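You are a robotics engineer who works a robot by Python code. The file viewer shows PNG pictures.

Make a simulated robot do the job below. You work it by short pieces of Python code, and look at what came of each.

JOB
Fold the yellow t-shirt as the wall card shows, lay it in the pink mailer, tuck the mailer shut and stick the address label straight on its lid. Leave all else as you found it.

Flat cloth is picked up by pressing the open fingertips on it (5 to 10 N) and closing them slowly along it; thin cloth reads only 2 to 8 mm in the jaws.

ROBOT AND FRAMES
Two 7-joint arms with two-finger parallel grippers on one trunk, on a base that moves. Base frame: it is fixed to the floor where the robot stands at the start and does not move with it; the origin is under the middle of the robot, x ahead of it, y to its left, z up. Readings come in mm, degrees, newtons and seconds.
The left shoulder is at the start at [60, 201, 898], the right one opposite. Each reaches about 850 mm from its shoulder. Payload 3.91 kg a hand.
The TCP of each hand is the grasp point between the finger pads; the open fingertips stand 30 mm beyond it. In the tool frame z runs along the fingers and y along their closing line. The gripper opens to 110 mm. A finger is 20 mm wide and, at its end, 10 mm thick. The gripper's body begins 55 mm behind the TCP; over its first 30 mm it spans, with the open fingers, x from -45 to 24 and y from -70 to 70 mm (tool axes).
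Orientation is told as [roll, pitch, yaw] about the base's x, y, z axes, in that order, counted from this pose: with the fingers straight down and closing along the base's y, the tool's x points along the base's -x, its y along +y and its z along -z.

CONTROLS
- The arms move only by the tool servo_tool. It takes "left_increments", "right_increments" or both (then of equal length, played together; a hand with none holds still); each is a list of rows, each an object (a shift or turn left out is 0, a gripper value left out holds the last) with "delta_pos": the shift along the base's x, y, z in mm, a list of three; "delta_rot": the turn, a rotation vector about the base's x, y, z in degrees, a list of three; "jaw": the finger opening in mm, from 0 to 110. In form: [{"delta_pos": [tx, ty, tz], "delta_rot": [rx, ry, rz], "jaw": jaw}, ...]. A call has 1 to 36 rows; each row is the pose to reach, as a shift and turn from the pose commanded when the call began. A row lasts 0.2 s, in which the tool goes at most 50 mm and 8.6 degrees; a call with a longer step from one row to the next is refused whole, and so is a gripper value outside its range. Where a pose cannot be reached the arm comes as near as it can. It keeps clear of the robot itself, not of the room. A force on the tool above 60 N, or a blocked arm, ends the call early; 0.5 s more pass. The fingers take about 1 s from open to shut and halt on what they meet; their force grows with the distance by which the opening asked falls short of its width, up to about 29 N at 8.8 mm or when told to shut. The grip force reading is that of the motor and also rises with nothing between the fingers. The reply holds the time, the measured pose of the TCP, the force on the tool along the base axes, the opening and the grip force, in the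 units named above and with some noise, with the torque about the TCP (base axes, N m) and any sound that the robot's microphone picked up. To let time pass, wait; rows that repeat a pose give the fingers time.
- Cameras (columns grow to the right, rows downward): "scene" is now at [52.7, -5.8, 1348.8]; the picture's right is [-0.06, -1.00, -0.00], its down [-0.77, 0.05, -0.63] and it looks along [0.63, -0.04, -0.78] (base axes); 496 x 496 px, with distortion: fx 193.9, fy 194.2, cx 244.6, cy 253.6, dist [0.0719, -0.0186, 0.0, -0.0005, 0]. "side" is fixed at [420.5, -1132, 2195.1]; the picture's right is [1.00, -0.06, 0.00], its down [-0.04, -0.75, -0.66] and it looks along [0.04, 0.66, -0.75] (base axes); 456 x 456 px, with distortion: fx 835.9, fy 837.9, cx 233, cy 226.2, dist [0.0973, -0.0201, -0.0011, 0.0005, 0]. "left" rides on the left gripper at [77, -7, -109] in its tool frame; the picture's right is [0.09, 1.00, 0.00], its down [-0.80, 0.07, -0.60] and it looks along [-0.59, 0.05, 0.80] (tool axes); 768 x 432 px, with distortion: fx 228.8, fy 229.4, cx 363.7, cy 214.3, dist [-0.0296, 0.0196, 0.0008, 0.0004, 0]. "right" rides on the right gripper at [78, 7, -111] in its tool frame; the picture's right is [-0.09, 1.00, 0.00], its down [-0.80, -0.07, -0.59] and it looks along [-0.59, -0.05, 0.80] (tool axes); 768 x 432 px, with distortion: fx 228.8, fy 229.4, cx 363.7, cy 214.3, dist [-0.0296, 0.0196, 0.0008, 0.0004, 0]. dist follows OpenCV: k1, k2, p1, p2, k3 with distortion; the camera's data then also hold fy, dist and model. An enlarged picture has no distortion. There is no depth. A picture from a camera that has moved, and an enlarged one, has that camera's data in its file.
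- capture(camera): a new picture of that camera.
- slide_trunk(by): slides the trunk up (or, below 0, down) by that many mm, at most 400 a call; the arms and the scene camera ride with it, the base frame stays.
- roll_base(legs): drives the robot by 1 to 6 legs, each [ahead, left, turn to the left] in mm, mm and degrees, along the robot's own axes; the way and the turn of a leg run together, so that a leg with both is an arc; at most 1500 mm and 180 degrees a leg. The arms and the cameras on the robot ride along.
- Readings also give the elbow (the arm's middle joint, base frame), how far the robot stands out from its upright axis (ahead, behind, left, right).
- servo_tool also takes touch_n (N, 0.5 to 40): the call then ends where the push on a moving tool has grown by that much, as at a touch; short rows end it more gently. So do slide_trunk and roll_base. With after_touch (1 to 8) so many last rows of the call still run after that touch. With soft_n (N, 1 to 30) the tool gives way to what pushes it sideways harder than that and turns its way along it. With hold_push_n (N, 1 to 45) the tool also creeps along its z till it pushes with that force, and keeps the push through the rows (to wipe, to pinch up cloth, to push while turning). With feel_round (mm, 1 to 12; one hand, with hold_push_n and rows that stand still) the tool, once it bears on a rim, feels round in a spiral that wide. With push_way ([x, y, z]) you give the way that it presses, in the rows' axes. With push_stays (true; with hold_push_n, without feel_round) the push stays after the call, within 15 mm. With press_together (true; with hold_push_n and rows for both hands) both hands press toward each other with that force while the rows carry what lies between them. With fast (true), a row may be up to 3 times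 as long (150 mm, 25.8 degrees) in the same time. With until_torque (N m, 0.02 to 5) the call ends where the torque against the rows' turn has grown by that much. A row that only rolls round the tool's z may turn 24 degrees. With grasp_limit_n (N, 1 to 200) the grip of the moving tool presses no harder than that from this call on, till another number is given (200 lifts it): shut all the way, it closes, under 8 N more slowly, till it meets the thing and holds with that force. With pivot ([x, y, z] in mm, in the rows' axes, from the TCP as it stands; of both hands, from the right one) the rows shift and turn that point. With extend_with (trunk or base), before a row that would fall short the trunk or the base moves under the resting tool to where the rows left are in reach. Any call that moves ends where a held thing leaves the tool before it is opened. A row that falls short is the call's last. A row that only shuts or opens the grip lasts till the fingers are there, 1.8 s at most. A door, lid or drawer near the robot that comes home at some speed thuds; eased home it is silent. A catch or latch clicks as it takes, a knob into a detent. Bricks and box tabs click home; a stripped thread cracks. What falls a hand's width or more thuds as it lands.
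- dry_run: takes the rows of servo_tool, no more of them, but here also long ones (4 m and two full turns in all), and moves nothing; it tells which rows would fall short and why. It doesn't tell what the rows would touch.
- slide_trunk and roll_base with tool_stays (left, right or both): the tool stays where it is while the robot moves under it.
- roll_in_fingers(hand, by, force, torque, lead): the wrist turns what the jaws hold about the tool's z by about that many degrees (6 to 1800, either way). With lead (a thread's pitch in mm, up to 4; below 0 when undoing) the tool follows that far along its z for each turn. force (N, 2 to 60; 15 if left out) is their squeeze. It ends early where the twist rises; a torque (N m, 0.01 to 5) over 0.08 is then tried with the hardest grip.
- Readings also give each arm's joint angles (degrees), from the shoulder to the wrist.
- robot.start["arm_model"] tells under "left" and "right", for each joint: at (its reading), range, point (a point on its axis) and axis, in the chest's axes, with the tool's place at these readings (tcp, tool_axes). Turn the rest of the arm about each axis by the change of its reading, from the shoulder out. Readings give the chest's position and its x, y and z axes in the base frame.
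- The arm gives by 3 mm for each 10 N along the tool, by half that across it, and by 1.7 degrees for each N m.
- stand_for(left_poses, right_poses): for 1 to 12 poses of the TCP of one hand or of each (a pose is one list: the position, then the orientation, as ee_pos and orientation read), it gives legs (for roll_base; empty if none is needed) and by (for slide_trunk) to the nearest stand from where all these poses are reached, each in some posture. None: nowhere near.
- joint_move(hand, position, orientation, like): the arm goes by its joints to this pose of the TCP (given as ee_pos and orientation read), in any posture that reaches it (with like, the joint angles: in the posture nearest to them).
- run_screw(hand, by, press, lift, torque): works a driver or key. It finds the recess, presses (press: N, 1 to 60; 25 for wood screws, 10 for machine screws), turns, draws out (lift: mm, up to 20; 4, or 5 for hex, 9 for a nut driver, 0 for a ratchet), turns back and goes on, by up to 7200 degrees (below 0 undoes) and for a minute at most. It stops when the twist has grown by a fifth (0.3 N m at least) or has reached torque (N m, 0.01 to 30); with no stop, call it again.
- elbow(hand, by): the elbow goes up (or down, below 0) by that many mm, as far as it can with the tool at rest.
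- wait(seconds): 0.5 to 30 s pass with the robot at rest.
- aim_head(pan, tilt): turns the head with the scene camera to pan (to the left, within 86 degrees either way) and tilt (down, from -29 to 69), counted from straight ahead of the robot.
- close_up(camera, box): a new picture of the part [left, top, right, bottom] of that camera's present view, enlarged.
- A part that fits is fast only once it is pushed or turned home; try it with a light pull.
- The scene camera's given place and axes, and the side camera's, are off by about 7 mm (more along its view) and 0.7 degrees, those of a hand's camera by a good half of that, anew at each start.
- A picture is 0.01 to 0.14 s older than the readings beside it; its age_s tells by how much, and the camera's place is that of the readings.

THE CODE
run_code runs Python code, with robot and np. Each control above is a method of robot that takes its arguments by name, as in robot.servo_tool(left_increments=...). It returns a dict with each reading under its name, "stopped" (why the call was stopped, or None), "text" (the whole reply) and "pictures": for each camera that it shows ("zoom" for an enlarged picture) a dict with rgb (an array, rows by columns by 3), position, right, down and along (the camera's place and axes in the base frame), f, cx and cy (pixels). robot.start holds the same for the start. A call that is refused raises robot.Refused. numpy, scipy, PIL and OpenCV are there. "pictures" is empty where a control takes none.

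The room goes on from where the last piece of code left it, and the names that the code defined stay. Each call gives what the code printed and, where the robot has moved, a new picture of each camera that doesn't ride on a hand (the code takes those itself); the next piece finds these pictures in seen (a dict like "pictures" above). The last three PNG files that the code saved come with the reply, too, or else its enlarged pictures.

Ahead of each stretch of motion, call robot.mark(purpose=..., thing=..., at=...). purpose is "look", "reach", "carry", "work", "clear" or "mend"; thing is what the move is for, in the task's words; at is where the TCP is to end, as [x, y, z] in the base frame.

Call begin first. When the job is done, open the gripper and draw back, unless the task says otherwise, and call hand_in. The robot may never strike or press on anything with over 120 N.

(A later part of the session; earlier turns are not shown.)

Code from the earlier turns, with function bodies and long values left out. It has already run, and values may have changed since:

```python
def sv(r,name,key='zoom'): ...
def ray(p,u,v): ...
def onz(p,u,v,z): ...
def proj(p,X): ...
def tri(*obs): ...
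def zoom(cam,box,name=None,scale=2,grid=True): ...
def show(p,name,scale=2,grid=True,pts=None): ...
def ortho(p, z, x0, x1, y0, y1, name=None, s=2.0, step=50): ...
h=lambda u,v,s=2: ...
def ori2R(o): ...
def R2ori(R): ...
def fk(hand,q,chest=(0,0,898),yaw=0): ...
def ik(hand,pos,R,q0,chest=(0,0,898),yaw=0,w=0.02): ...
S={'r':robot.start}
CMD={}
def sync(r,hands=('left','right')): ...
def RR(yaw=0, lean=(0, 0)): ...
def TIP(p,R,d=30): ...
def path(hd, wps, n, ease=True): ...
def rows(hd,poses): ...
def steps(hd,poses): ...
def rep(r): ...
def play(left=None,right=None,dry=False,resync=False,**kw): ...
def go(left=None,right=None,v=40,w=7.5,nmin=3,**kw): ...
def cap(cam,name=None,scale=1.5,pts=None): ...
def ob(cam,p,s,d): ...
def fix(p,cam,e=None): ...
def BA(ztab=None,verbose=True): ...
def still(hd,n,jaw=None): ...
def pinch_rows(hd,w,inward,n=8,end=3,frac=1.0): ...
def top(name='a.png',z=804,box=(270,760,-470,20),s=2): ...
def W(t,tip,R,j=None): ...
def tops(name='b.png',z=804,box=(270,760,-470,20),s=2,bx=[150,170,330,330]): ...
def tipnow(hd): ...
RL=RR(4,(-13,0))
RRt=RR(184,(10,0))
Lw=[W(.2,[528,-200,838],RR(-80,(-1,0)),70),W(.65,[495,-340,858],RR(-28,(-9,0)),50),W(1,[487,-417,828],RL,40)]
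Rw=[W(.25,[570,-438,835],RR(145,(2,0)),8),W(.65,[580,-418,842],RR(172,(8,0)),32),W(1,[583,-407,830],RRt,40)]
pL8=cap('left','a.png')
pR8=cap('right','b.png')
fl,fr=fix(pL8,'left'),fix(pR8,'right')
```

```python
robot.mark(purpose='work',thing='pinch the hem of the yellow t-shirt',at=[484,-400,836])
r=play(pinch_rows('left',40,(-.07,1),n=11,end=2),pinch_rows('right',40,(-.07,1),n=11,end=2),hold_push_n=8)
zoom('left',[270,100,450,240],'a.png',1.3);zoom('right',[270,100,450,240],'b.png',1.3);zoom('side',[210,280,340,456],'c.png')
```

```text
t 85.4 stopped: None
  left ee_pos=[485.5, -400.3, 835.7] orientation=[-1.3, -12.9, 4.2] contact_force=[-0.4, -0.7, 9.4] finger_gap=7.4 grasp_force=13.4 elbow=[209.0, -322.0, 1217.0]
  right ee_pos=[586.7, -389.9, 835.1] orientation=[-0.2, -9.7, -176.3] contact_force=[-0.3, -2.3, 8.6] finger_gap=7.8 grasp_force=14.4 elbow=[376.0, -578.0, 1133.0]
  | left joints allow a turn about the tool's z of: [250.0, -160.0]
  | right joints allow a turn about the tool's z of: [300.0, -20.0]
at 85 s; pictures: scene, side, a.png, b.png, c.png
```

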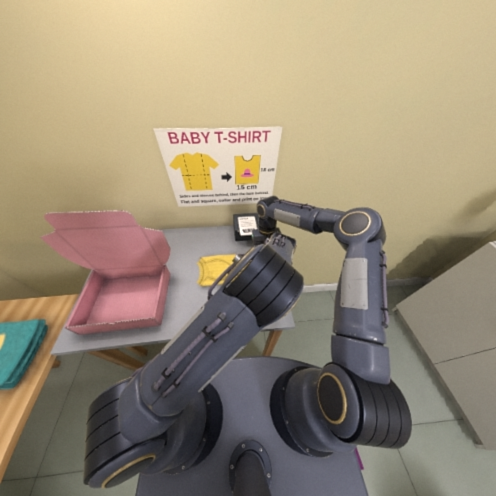

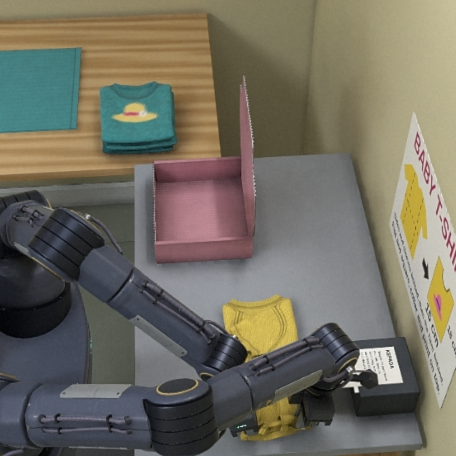

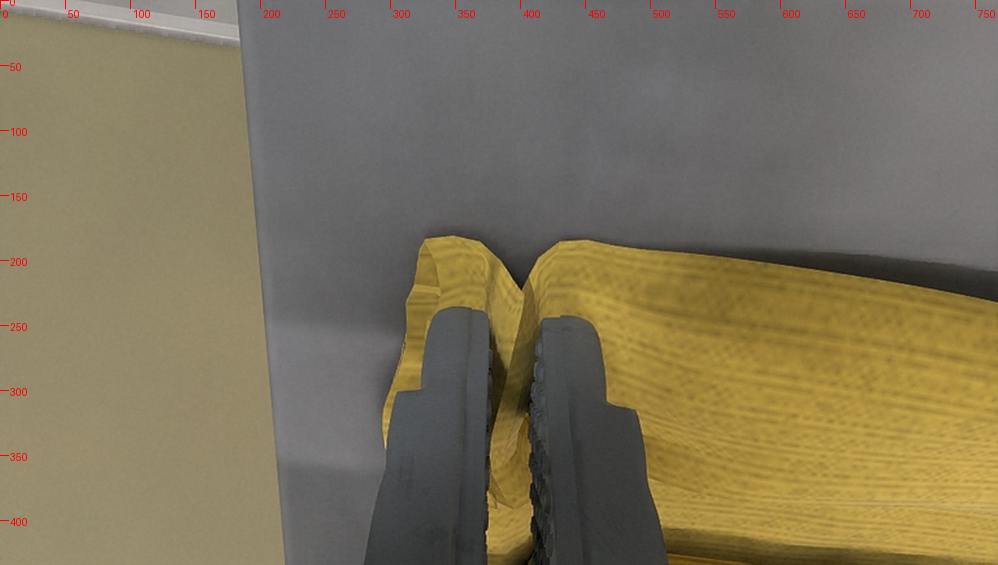

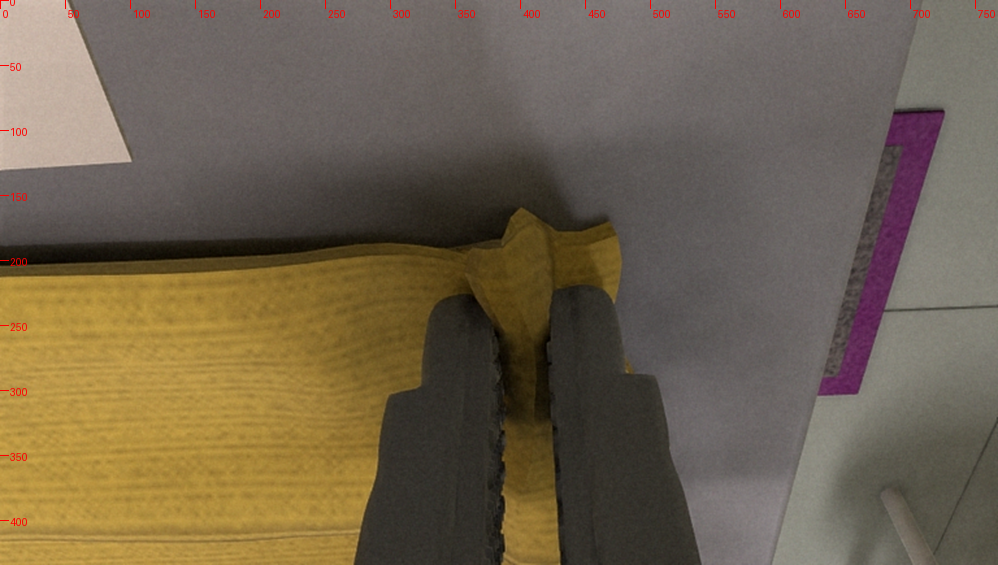

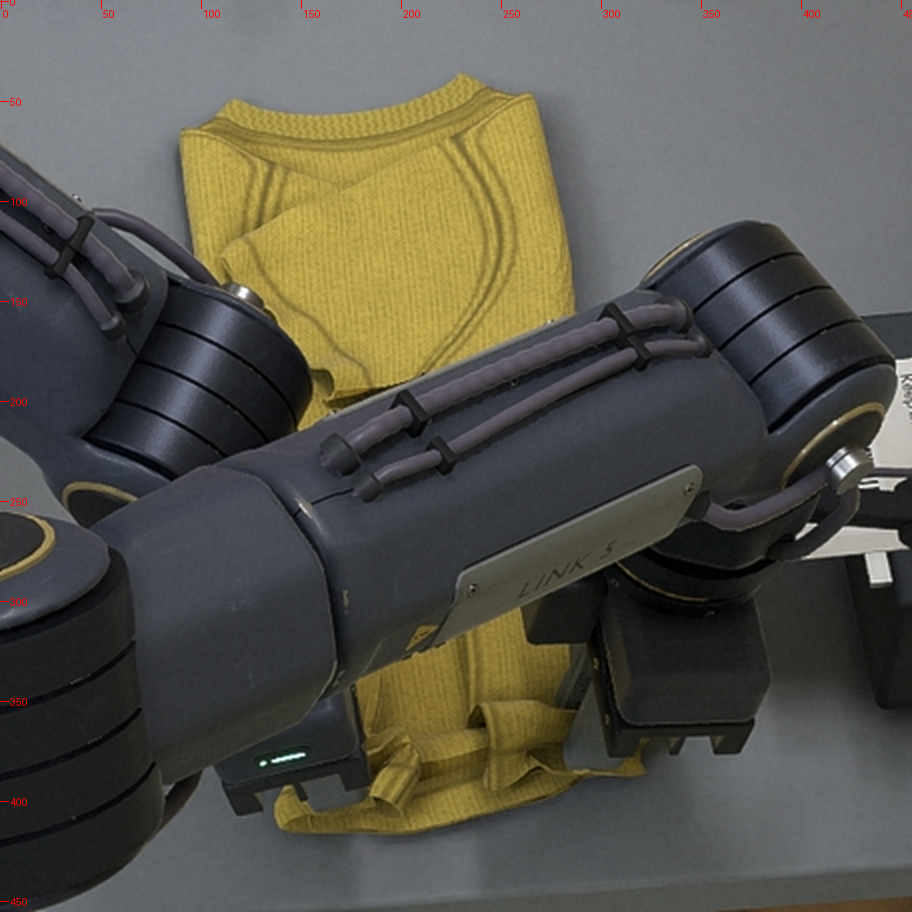

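```python
for hd in CMD: CMD[hd][0]+=3.5*CMD[hd][1][:,2]
tl,tr=np.array([492.2,-399.7,0]),np.array([581.5,-389.8,0])
KK=[(.1,3,826,0),(.22,16,856,2),(.38,52,892,5),(.55,110,910,8),(.72,168,890,11),(.88,203,852,13),(1,213,829,14)]
ax=np.array([-.062,1,0])
Lw=[W(t,tl+ax*s+[0,0,z],RR(4,(-13,l*1.3)),0) for t,s,z,l in KK]
Rw=[W(t,tr+ax*s+[0,0,z],RR(184,(10-5*t,l)),0) for t,s,z,l in KK]
r=go(Lw,Rw,v=20,dry=True)
if 'every row' in r['text']:
    robot.mark(purpose='work',thing='fold the hem of the yellow t-shirt behind',at=list(Lw[-1][1]))
    r=go(Lw,Rw,v=20)
    sd6=top('a.png',z=808);pR6=cap('right','b.png');pL6=cap('left','c.png')
```

```text
rows 24
left max step 19.9 mm 1.2 deg
right max step 19.8 mm 0.9 deg
every row is in reach
t 91.5 stopped: None
  left ee_pos=[471.5, -176.3, 856.4] orientation=[-18.9, -11.4, 6.2] contact_force=[0.1, 0.0, 0.7] finger_gap=7.0 grasp_force=12.1 elbow=[252.0, -92.0, 1304.0]
  right ee_pos=[570.2, -168.2, 857.2] orientation=[13.2, -6.6, -176.4] contact_force=[0.1, -0.6, 0.3] finger_gap=7.4 grasp_force=13.5 elbow=[375.0, -369.0, 1107.0]
  | left joints allow a turn about the tool's z of: [240.0, -220.0]
  | right joints allow a turn about the tool's z of: [320.0, -30.0]
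at 92 s; pictures: scene, side, a.png, b.png, c.png
```

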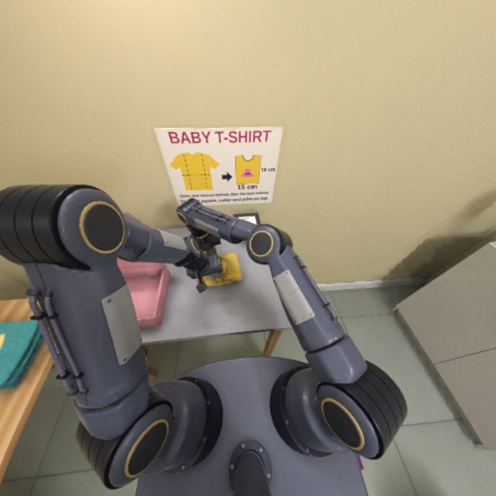

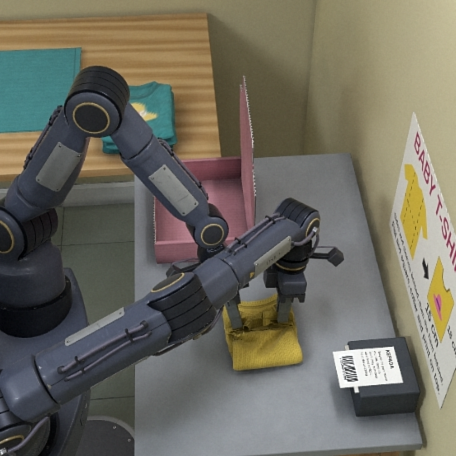

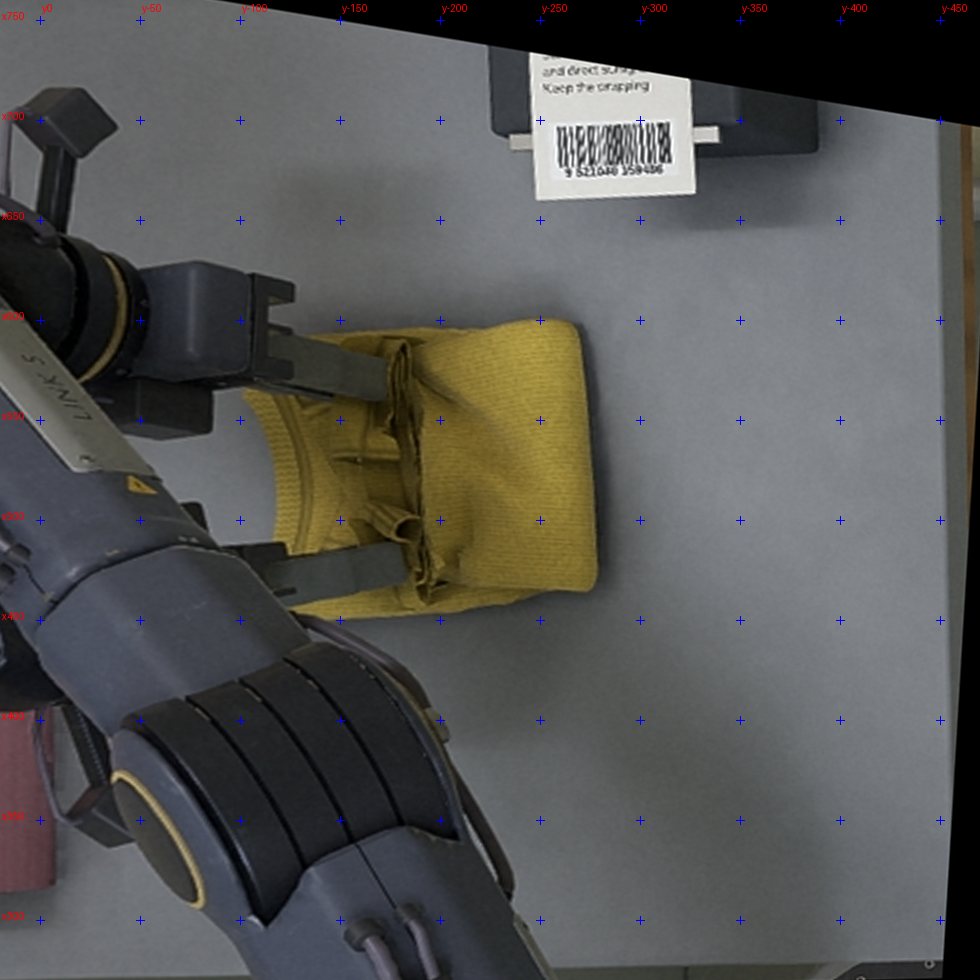

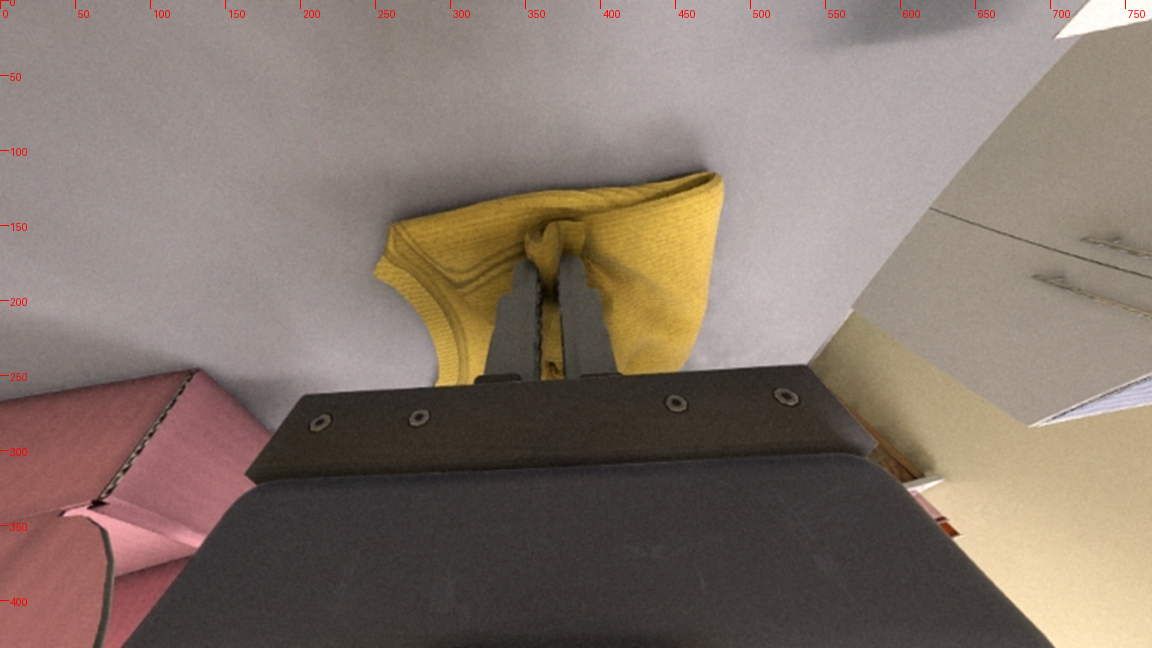

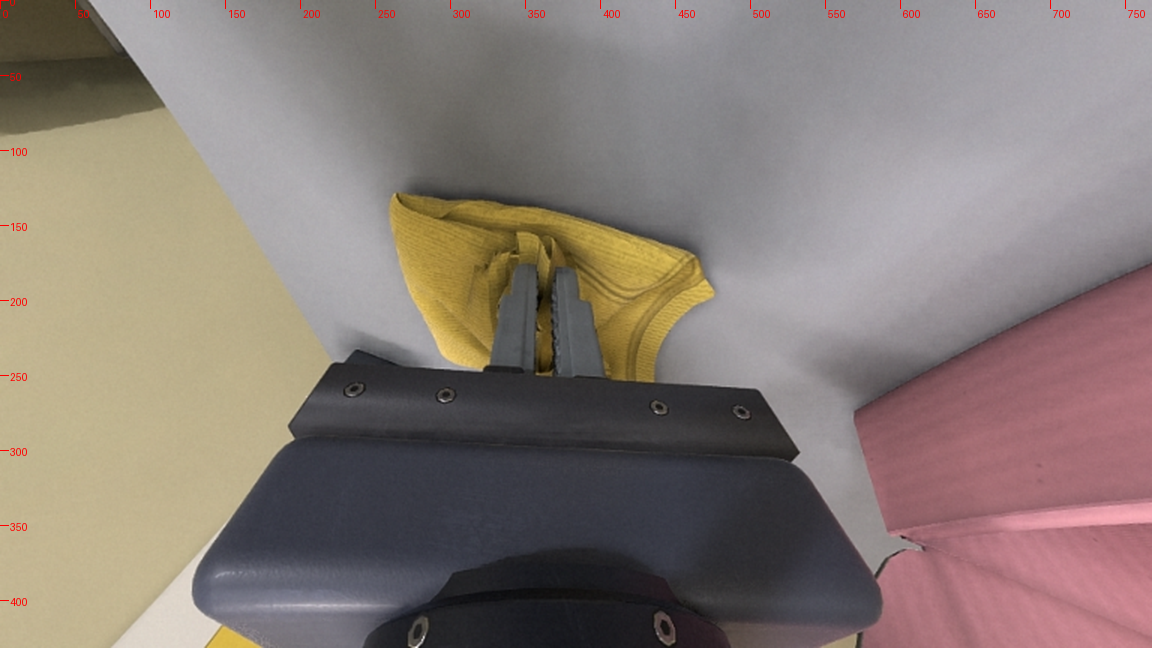

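```python
fl,fr=fix(pL6,'left'),fix(pR6,'right');sdn=sd6
print('far fold corner',onz(fr,*h(721,179,1.5),808),'far collar',onz(fr,*h(374,272,1.5),803),'far shoulder',onz(fr,*h(392,222,1.5),808))
print('near fold corner',onz(fl,*h(393,196,1.5),808),'near collar',onz(fl,*h(714,294,1.5),803),'near shoulder',onz(fl,*h(697,254,1.5),808))
zoom('side',[210,285,320,385],'a.png');zoom('scene',[185,235,260,300],'b.png');zoom('right',[230,90,500,270],'c.png',1.5)
```

```text
far fold corner [ 597.2 -267.3  808. ] far collar [566.3 -97.7 803. ] far shoulder [ 592.  -113.5  808. ]
near fold corner [ 471.7 -283.7  808. ] near collar [ 471.3 -105.   803. ] near shoulder [ 449.9 -123.4  808. ]
at 92 s; pictures: a.png, b.png, c.png
```

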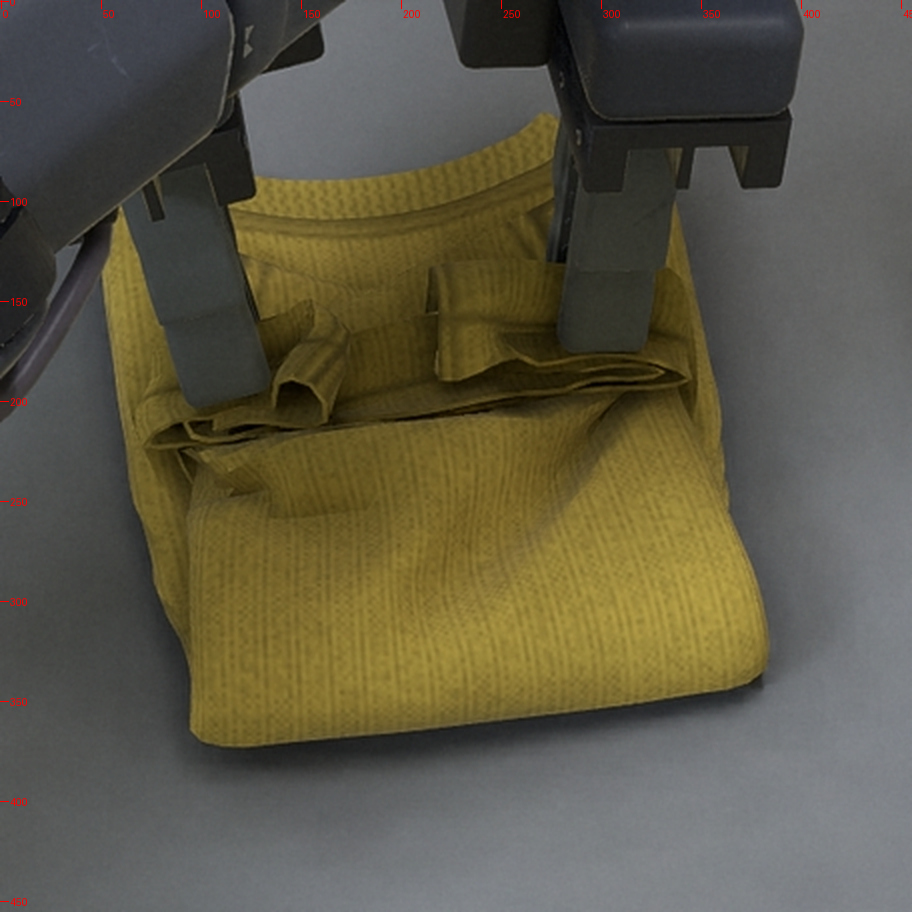

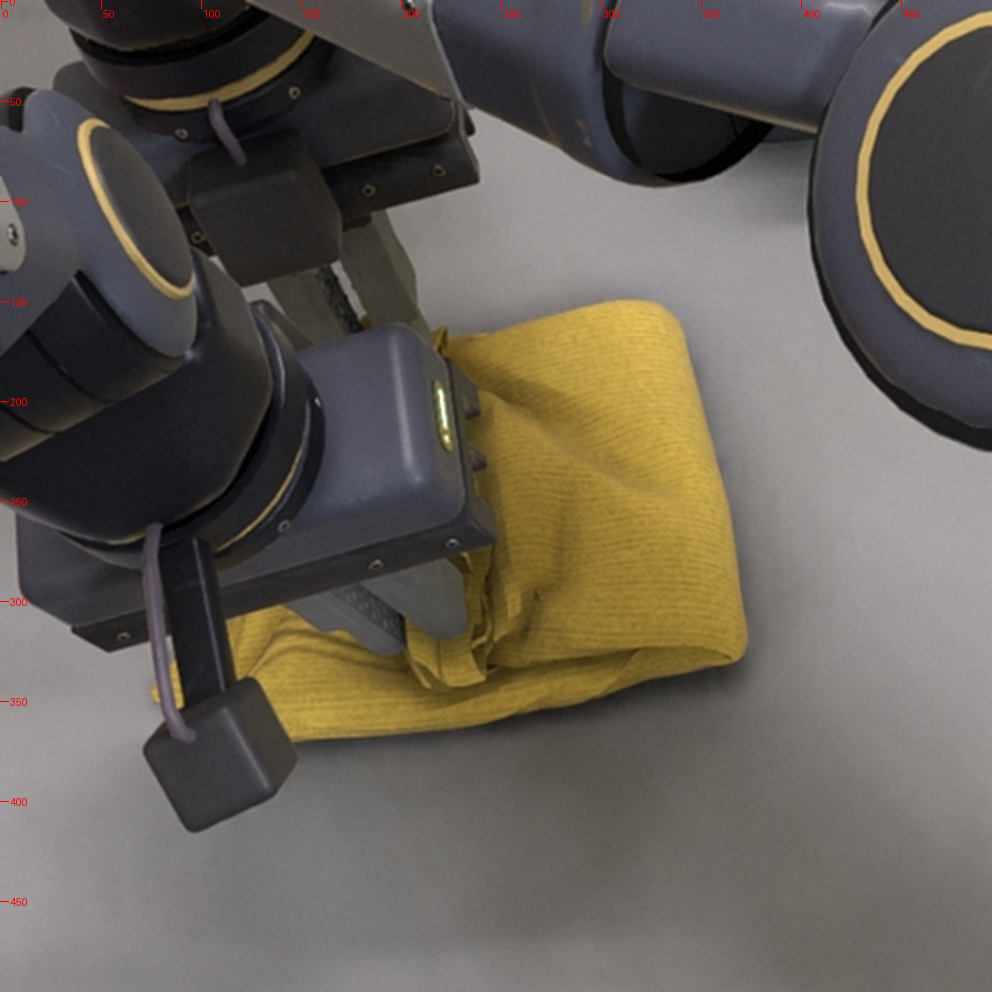

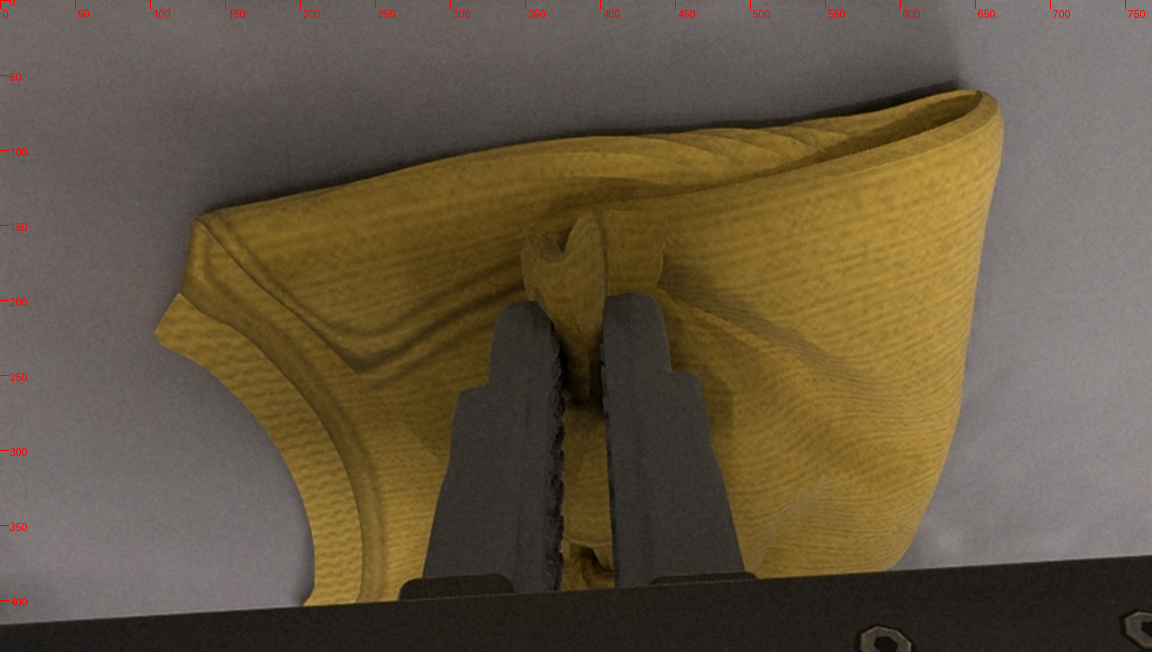

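```python
tl,tr=tipnow('left'),tipnow('right');tl[2]=0;tr[2]=0
KK=[(.22,1,829,13,24),(.38,5,828,10,24),(.75,40,826,2,24),(1,42,866,0,20)]
Lw=[W(t,tl+ax*s+[0,0,z],RR(4,(-12,l*1.3)),j) for t,s,z,l,j in KK]
Rw=[W(t,tr+ax*s+[0,0,z],RR(184,(5,l)),j) for t,s,z,l,j in KK]
r=go(Lw,Rw,nmin=14,dry=True)
if 'every row' in r['text']:
    robot.mark(purpose='clear',thing='hem of the yellow t-shirt',at=list(Lw[-1][1]))
    r=go(Lw,Rw,nmin=14)
    za=zoom('side',[210,285,320,385],'a.png');zb=zoom('right',[270,80,520,270],'b.png',1.5);zc=zoom('left',[200,80,450,270],'c.png',1.5)
```

```text
rows 14
left max step 12.4 mm 2.5 deg
right max step 12.4 mm 1.9 deg
every row is in reach
t 95.0 stopped: None
  left ee_pos=[469.3, -143.3, 894.8] orientation=[-0.6, -11.8, 4.0] contact_force=[0.0, 0.5, 0.0] finger_gap=21.1 grasp_force=0.0 elbow=[203.0, -176.0, 1316.0]
  right ee_pos=[567.8, -133.8, 895.7] orientation=[-0.6, -5.6, -175.6] contact_force=[0.3, -0.8, 0.0] finger_gap=21.4 grasp_force=0.0 elbow=[378.0, -392.0, 1124.0]
  | left joints allow a turn about the tool's z of: [170.0, -210.0]
  | right joints allow a turn about the tool's z of: [320.0, -30.0]
at 95 s; pictures: scene, side, a.png, b.png, c.png
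```

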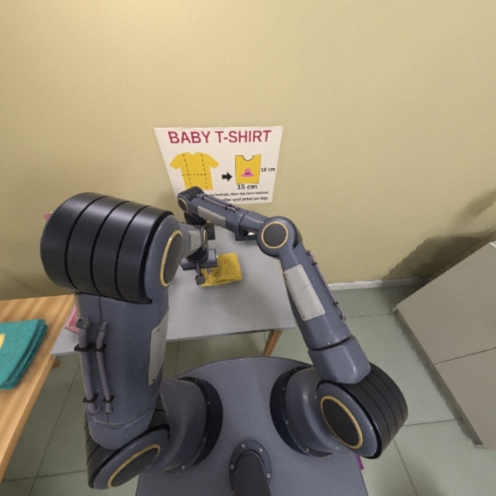

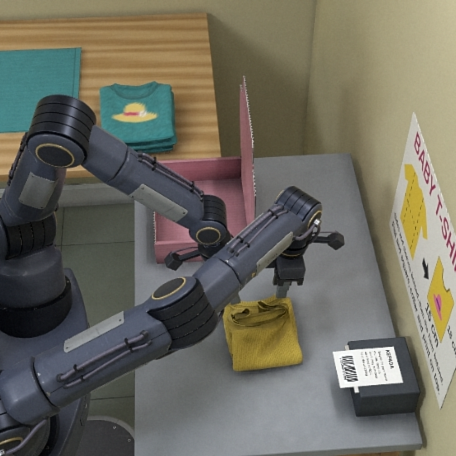

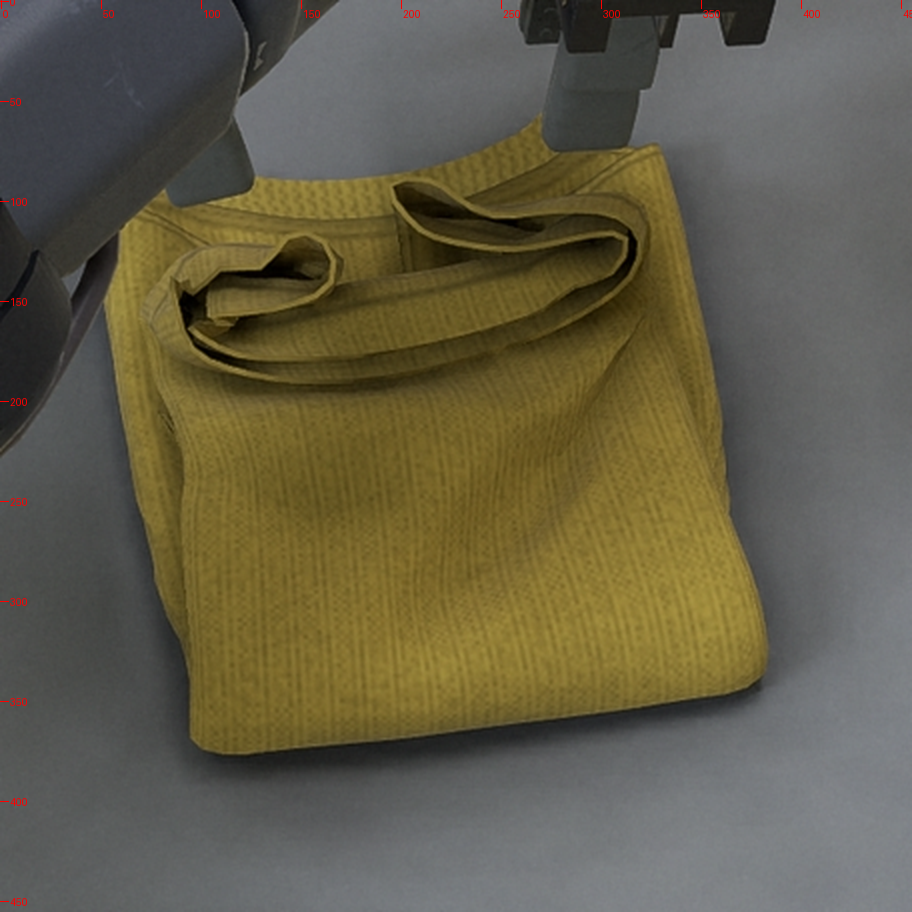

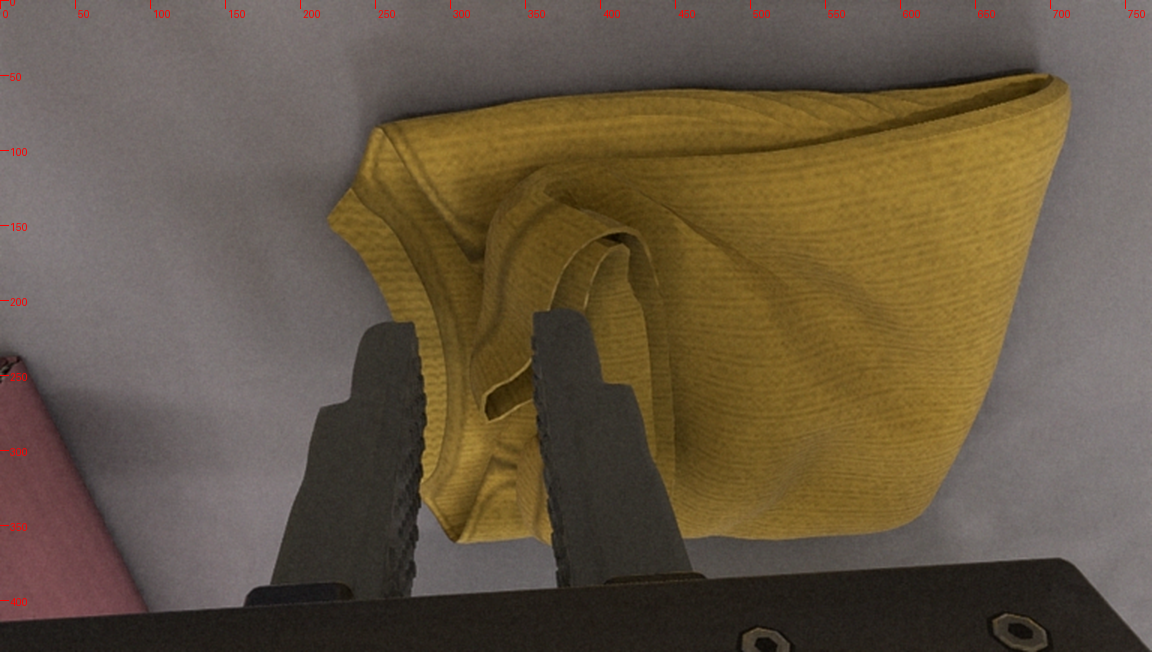

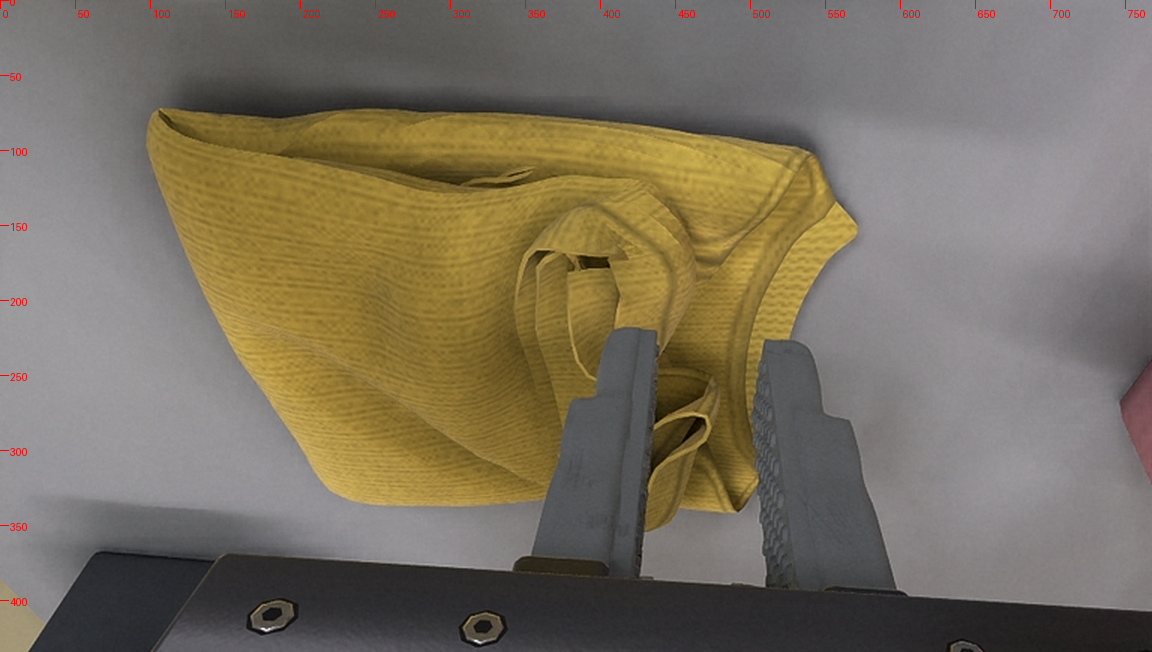

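```python
fa,fb,fc=fix(za,'side'),fix(zb,'right'),fix(zc,'left')
print('far panel corner',tri((fa,*h(395,186)),(fb,*h(488,415,1.5)),(fc,*h(707,416,1.5))))
print('far hem end',tri((fa,*h(640,235)),(fb,*h(625,232,1.5))))
print('near hem end',tri((fa,*h(175,290)),(fc,*h(545,250,1.5))))
for z in (830,840): print(z,onz(fa,*h(330,383),z),onz(fc,*h(516,300,1.5),z),onz(fb,*h(672,400,1.5),z))
```

```text
far panel corner (array([ 522.3, -137.4,  830.4]), [0.5, 0.6, 0.9])
far hem end (array([ 579.3, -165.2,  842. ]), [1.3, 1.3])
near hem end (array([ 464.5, -179.8,  848.2]), [2.3, 2.3])
830 [ 502.  -194.1  830. ] [ 491.1 -191.1  830. ] [ 527.  -186.7  830. ]
840 [ 501.4 -201.   840. ] [ 483.2 -189.   840. ] [ 534.8 -183.5  840. ]
at 95 s; pictures: none, as the robot has not moved
```

```python
sync(S['r'])
RL=RR(4,(-12,0));RRt=RR(184,(9,0))
Lw=[W(.6,[482,-205,866],RL,0),W(1,[484,-211,822],RL,0)]
Rw=[W(.6,[568,-194,866],RRt,0),W(1,[568,-200,822],RRt,0)]
r=go(Lw,Rw,v=18,dry=True)
if 'every row' in r['text']:
    robot.mark(purpose='work',thing='smooth the hem of the yellow t-shirt flat',at=[475,-168,842])
    r=go(Lw,Rw,v=18)
    r=play(still('left',5),still('right',5),hold_push_n=4)
    zoom('side',[210,285,320,385],'a.png');zoom('right',[240,80,490,270],'b.png',1.3);zoom('left',[240,80,490,270],'c.png',1.3)
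```

```text
rows 8
left max step 16.8 mm 0.1 deg
right max step 16.8 mm 0.9 deg
every row is in reach
t 97.2 stopped: None
  left ee_pos=[477.5, -211.3, 851.3] orientation=[-0.6, -12.0, 4.0] contact_force=[0.2, 0.3, 0.2] finger_gap=0.0 grasp_force=21.3 elbow=[225.0, -225.0, 1284.0]
  right ee_pos=[572.8, -199.2, 851.4] orientation=[-0.7, -8.7, -176.0] contact_force=[0.3, -0.6, -0.2] finger_gap=0.0 grasp_force=22.5 elbow=[392.0, -446.0, 1118.0]
  | left joints allow a turn about the tool's z of: [240.0, -200.0]
  | right joints allow a turn about the tool's z of: [330.0, -30.0]
t 98.4 stopped: None
  left ee_pos=[478.7, -211.5, 846.1] orientation=[-0.6, -12.0, 4.0] contact_force=[-0.2, 0.1, 0.4] finger_gap=0.0 grasp_force=21.2 elbow=[229.0, -226.0, 1281.0]
  right ee_pos=[571.4, -199.9, 844.5] orientation=[-0.7, -8.7, -176.0] contact_force=[0.8, -0.3, 1.0] finger_gap=0.0 grasp_force=22.5 elbow=[392.0, -447.0, 1116.0]
  | left joints allow a turn about the tool's z of: [240.0, -200.0]
  | right joints allow a turn about the tool's z of: [330.0, -30.0]
at 99 s; pictures: scene, side, a.png, b.png, c.png
```

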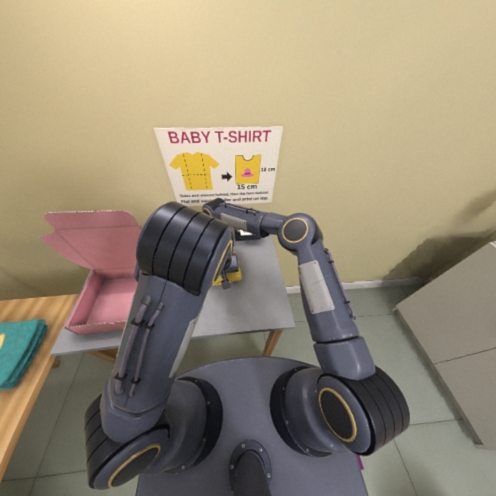

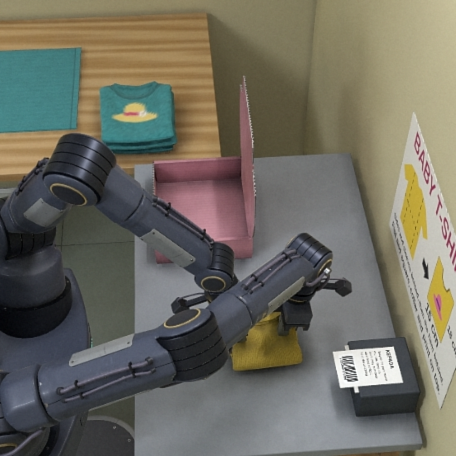

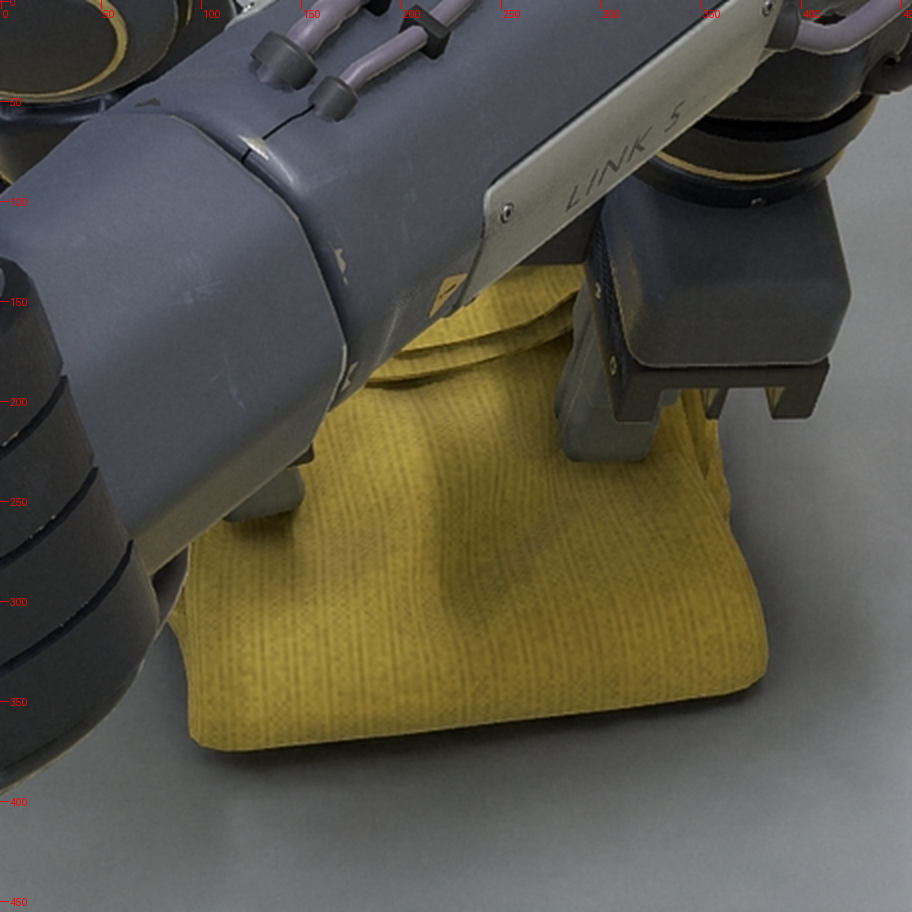

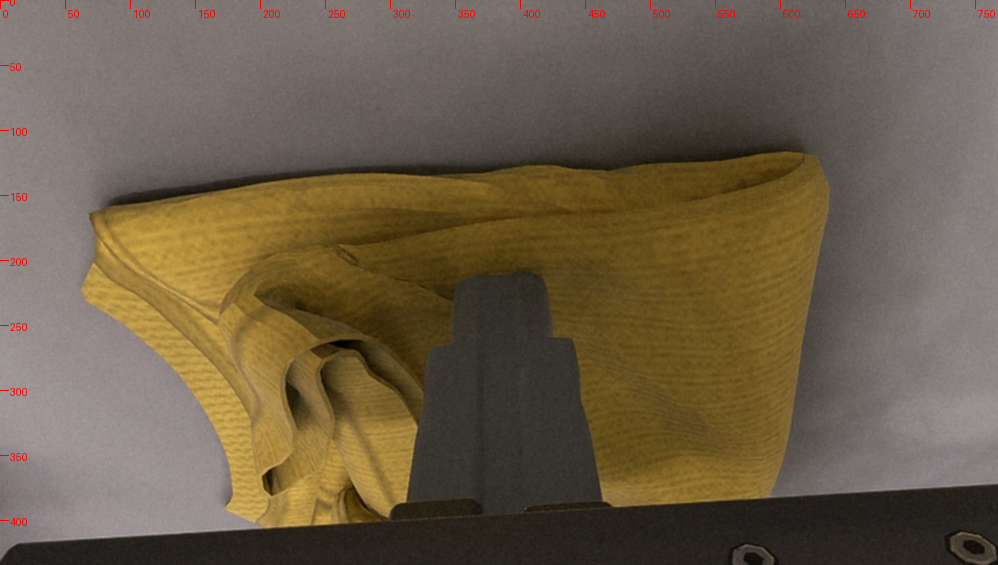

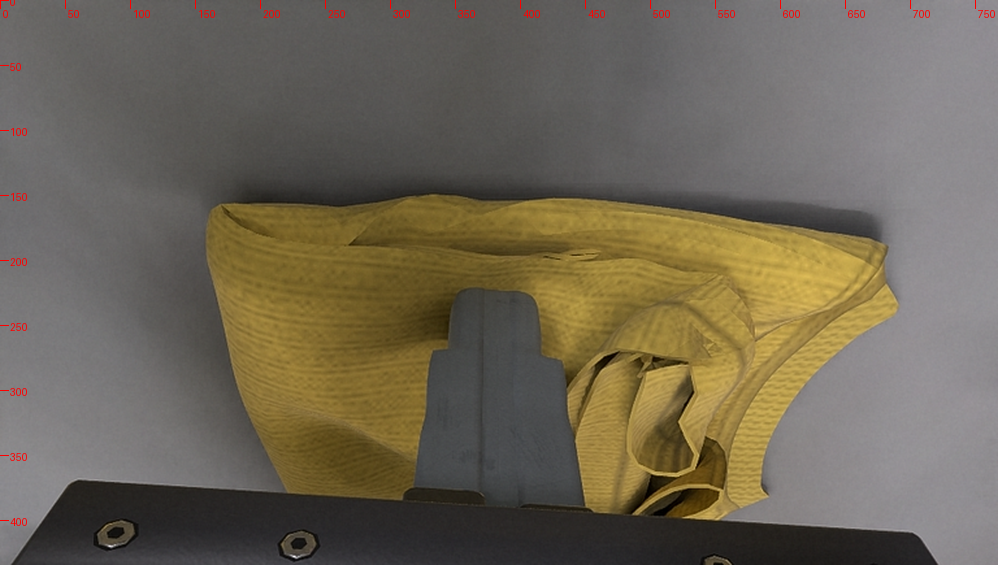

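```python
def spread(hd,d,w,n=11,pre=3,lag=1.6,post=2):
    p,R=CMD[hd];d=np.array(d,float);d/=np.linalg.norm(d)
    return [(p+d*np.clip((i-pre-lag)/n,0,1)*w/2,R,None if i<=pre else w*np.clip((i-pre)/n,0,1)) for i in range(1,pre+n+post+1)]
r=play(spread('left',ax,80),spread('right',ax,80),hold_push_n=4)
zoom('side',[210,285,320,385],'a.png');zoom('right',[240,80,490,270],'b.png',1.3);zoom('left',[240,80,490,270],'c.png',1.3)
```

```text
t 103.3 stopped: None
  left ee_pos=[477.5, -171.1, 840.6] orientation=[-0.9, -12.3, 4.2] contact_force=[0.0, -1.2, 2.6] finger_gap=79.6 grasp_force=0.6 elbow=[241.0, -198.0, 1288.0]
  right ee_pos=[568.4, -160.5, 840.9] orientation=[-0.1, -9.0, -176.2] contact_force=[0.4, -1.3, 4.1] finger_gap=80.0 grasp_force=0.3 elbow=[389.0, -407.0, 1101.0]
  | left joints allow a turn about the tool's z of: [240.0, -210.0]
  | right joints allow a turn about the tool's z of: [320.0, -30.0]
at 103 s; pictures: scene, side, a.png, b.png, c.png
```

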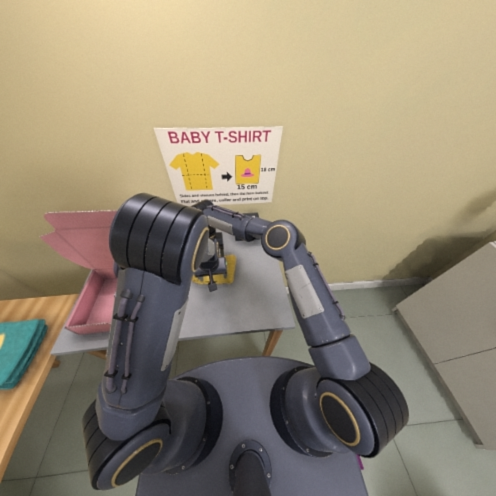

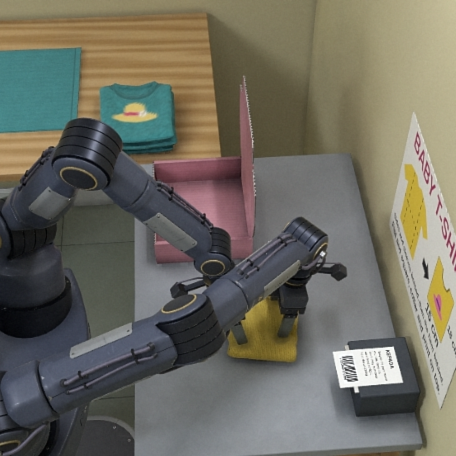

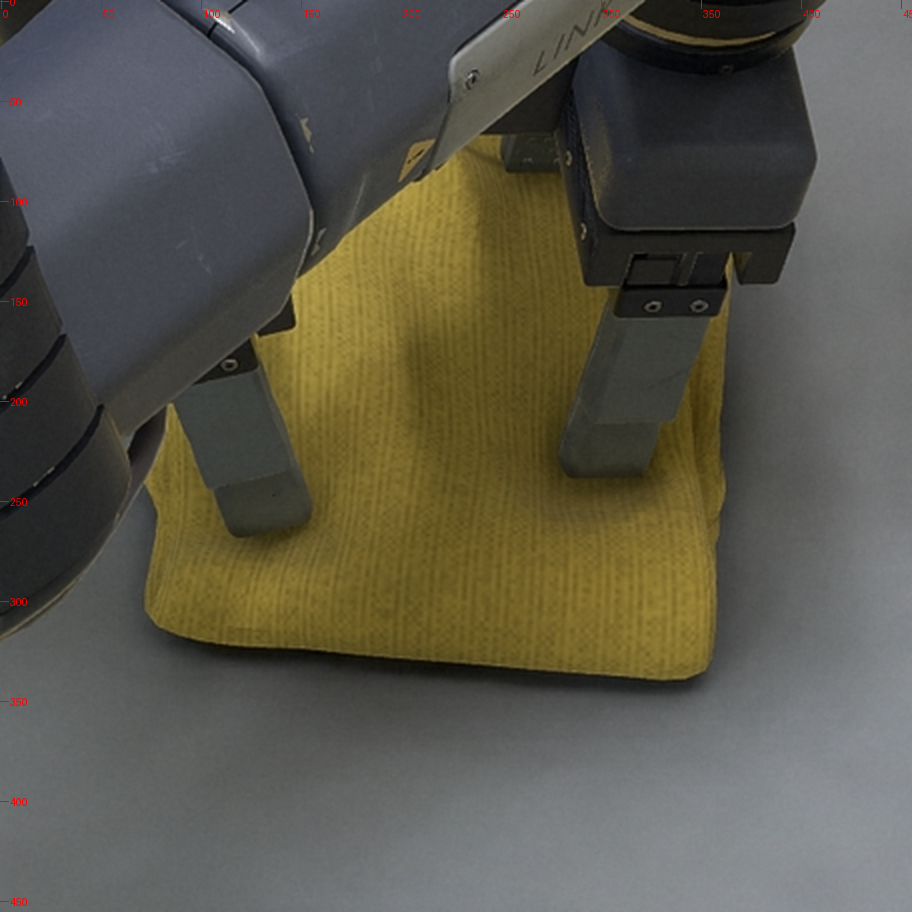

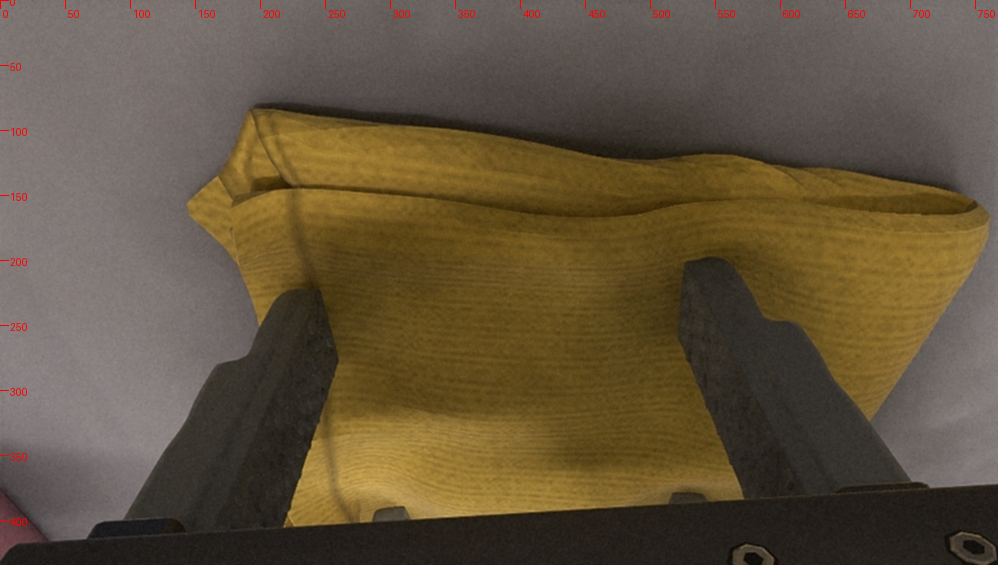

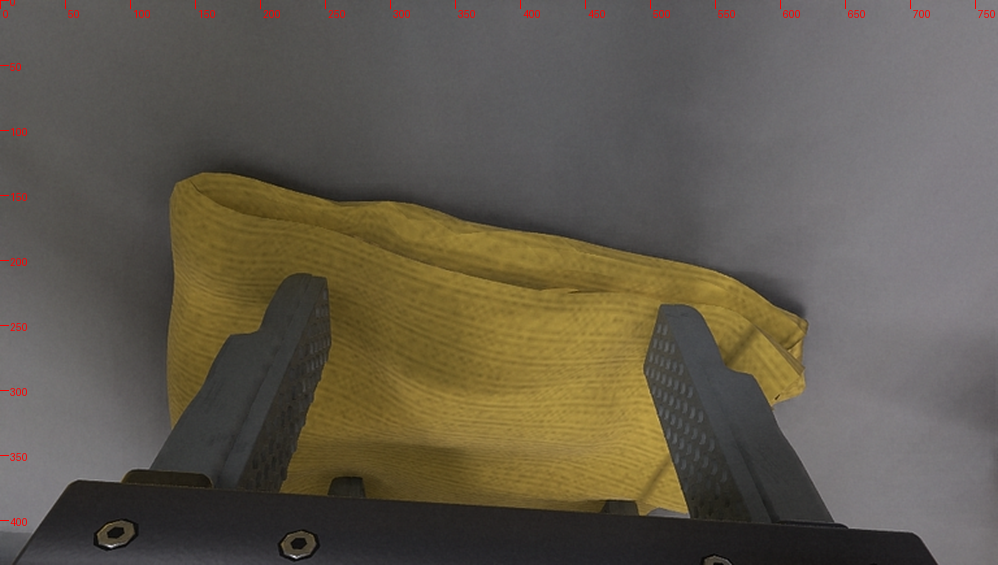

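```python
pL6=cap('left');pR6=cap('right')
ortho(fix(pL6,'left'),808,420,640,-300,-60,'a.png',s=4,step=20);ortho(fix(pR6,'right'),808,420,640,-300,-60,'b.png',s=4,step=20);top('c.png',z=810,box=(420,640,-300,-60),s=4)
```

```text
at 103 s; pictures: a.png, b.png, c.png
```

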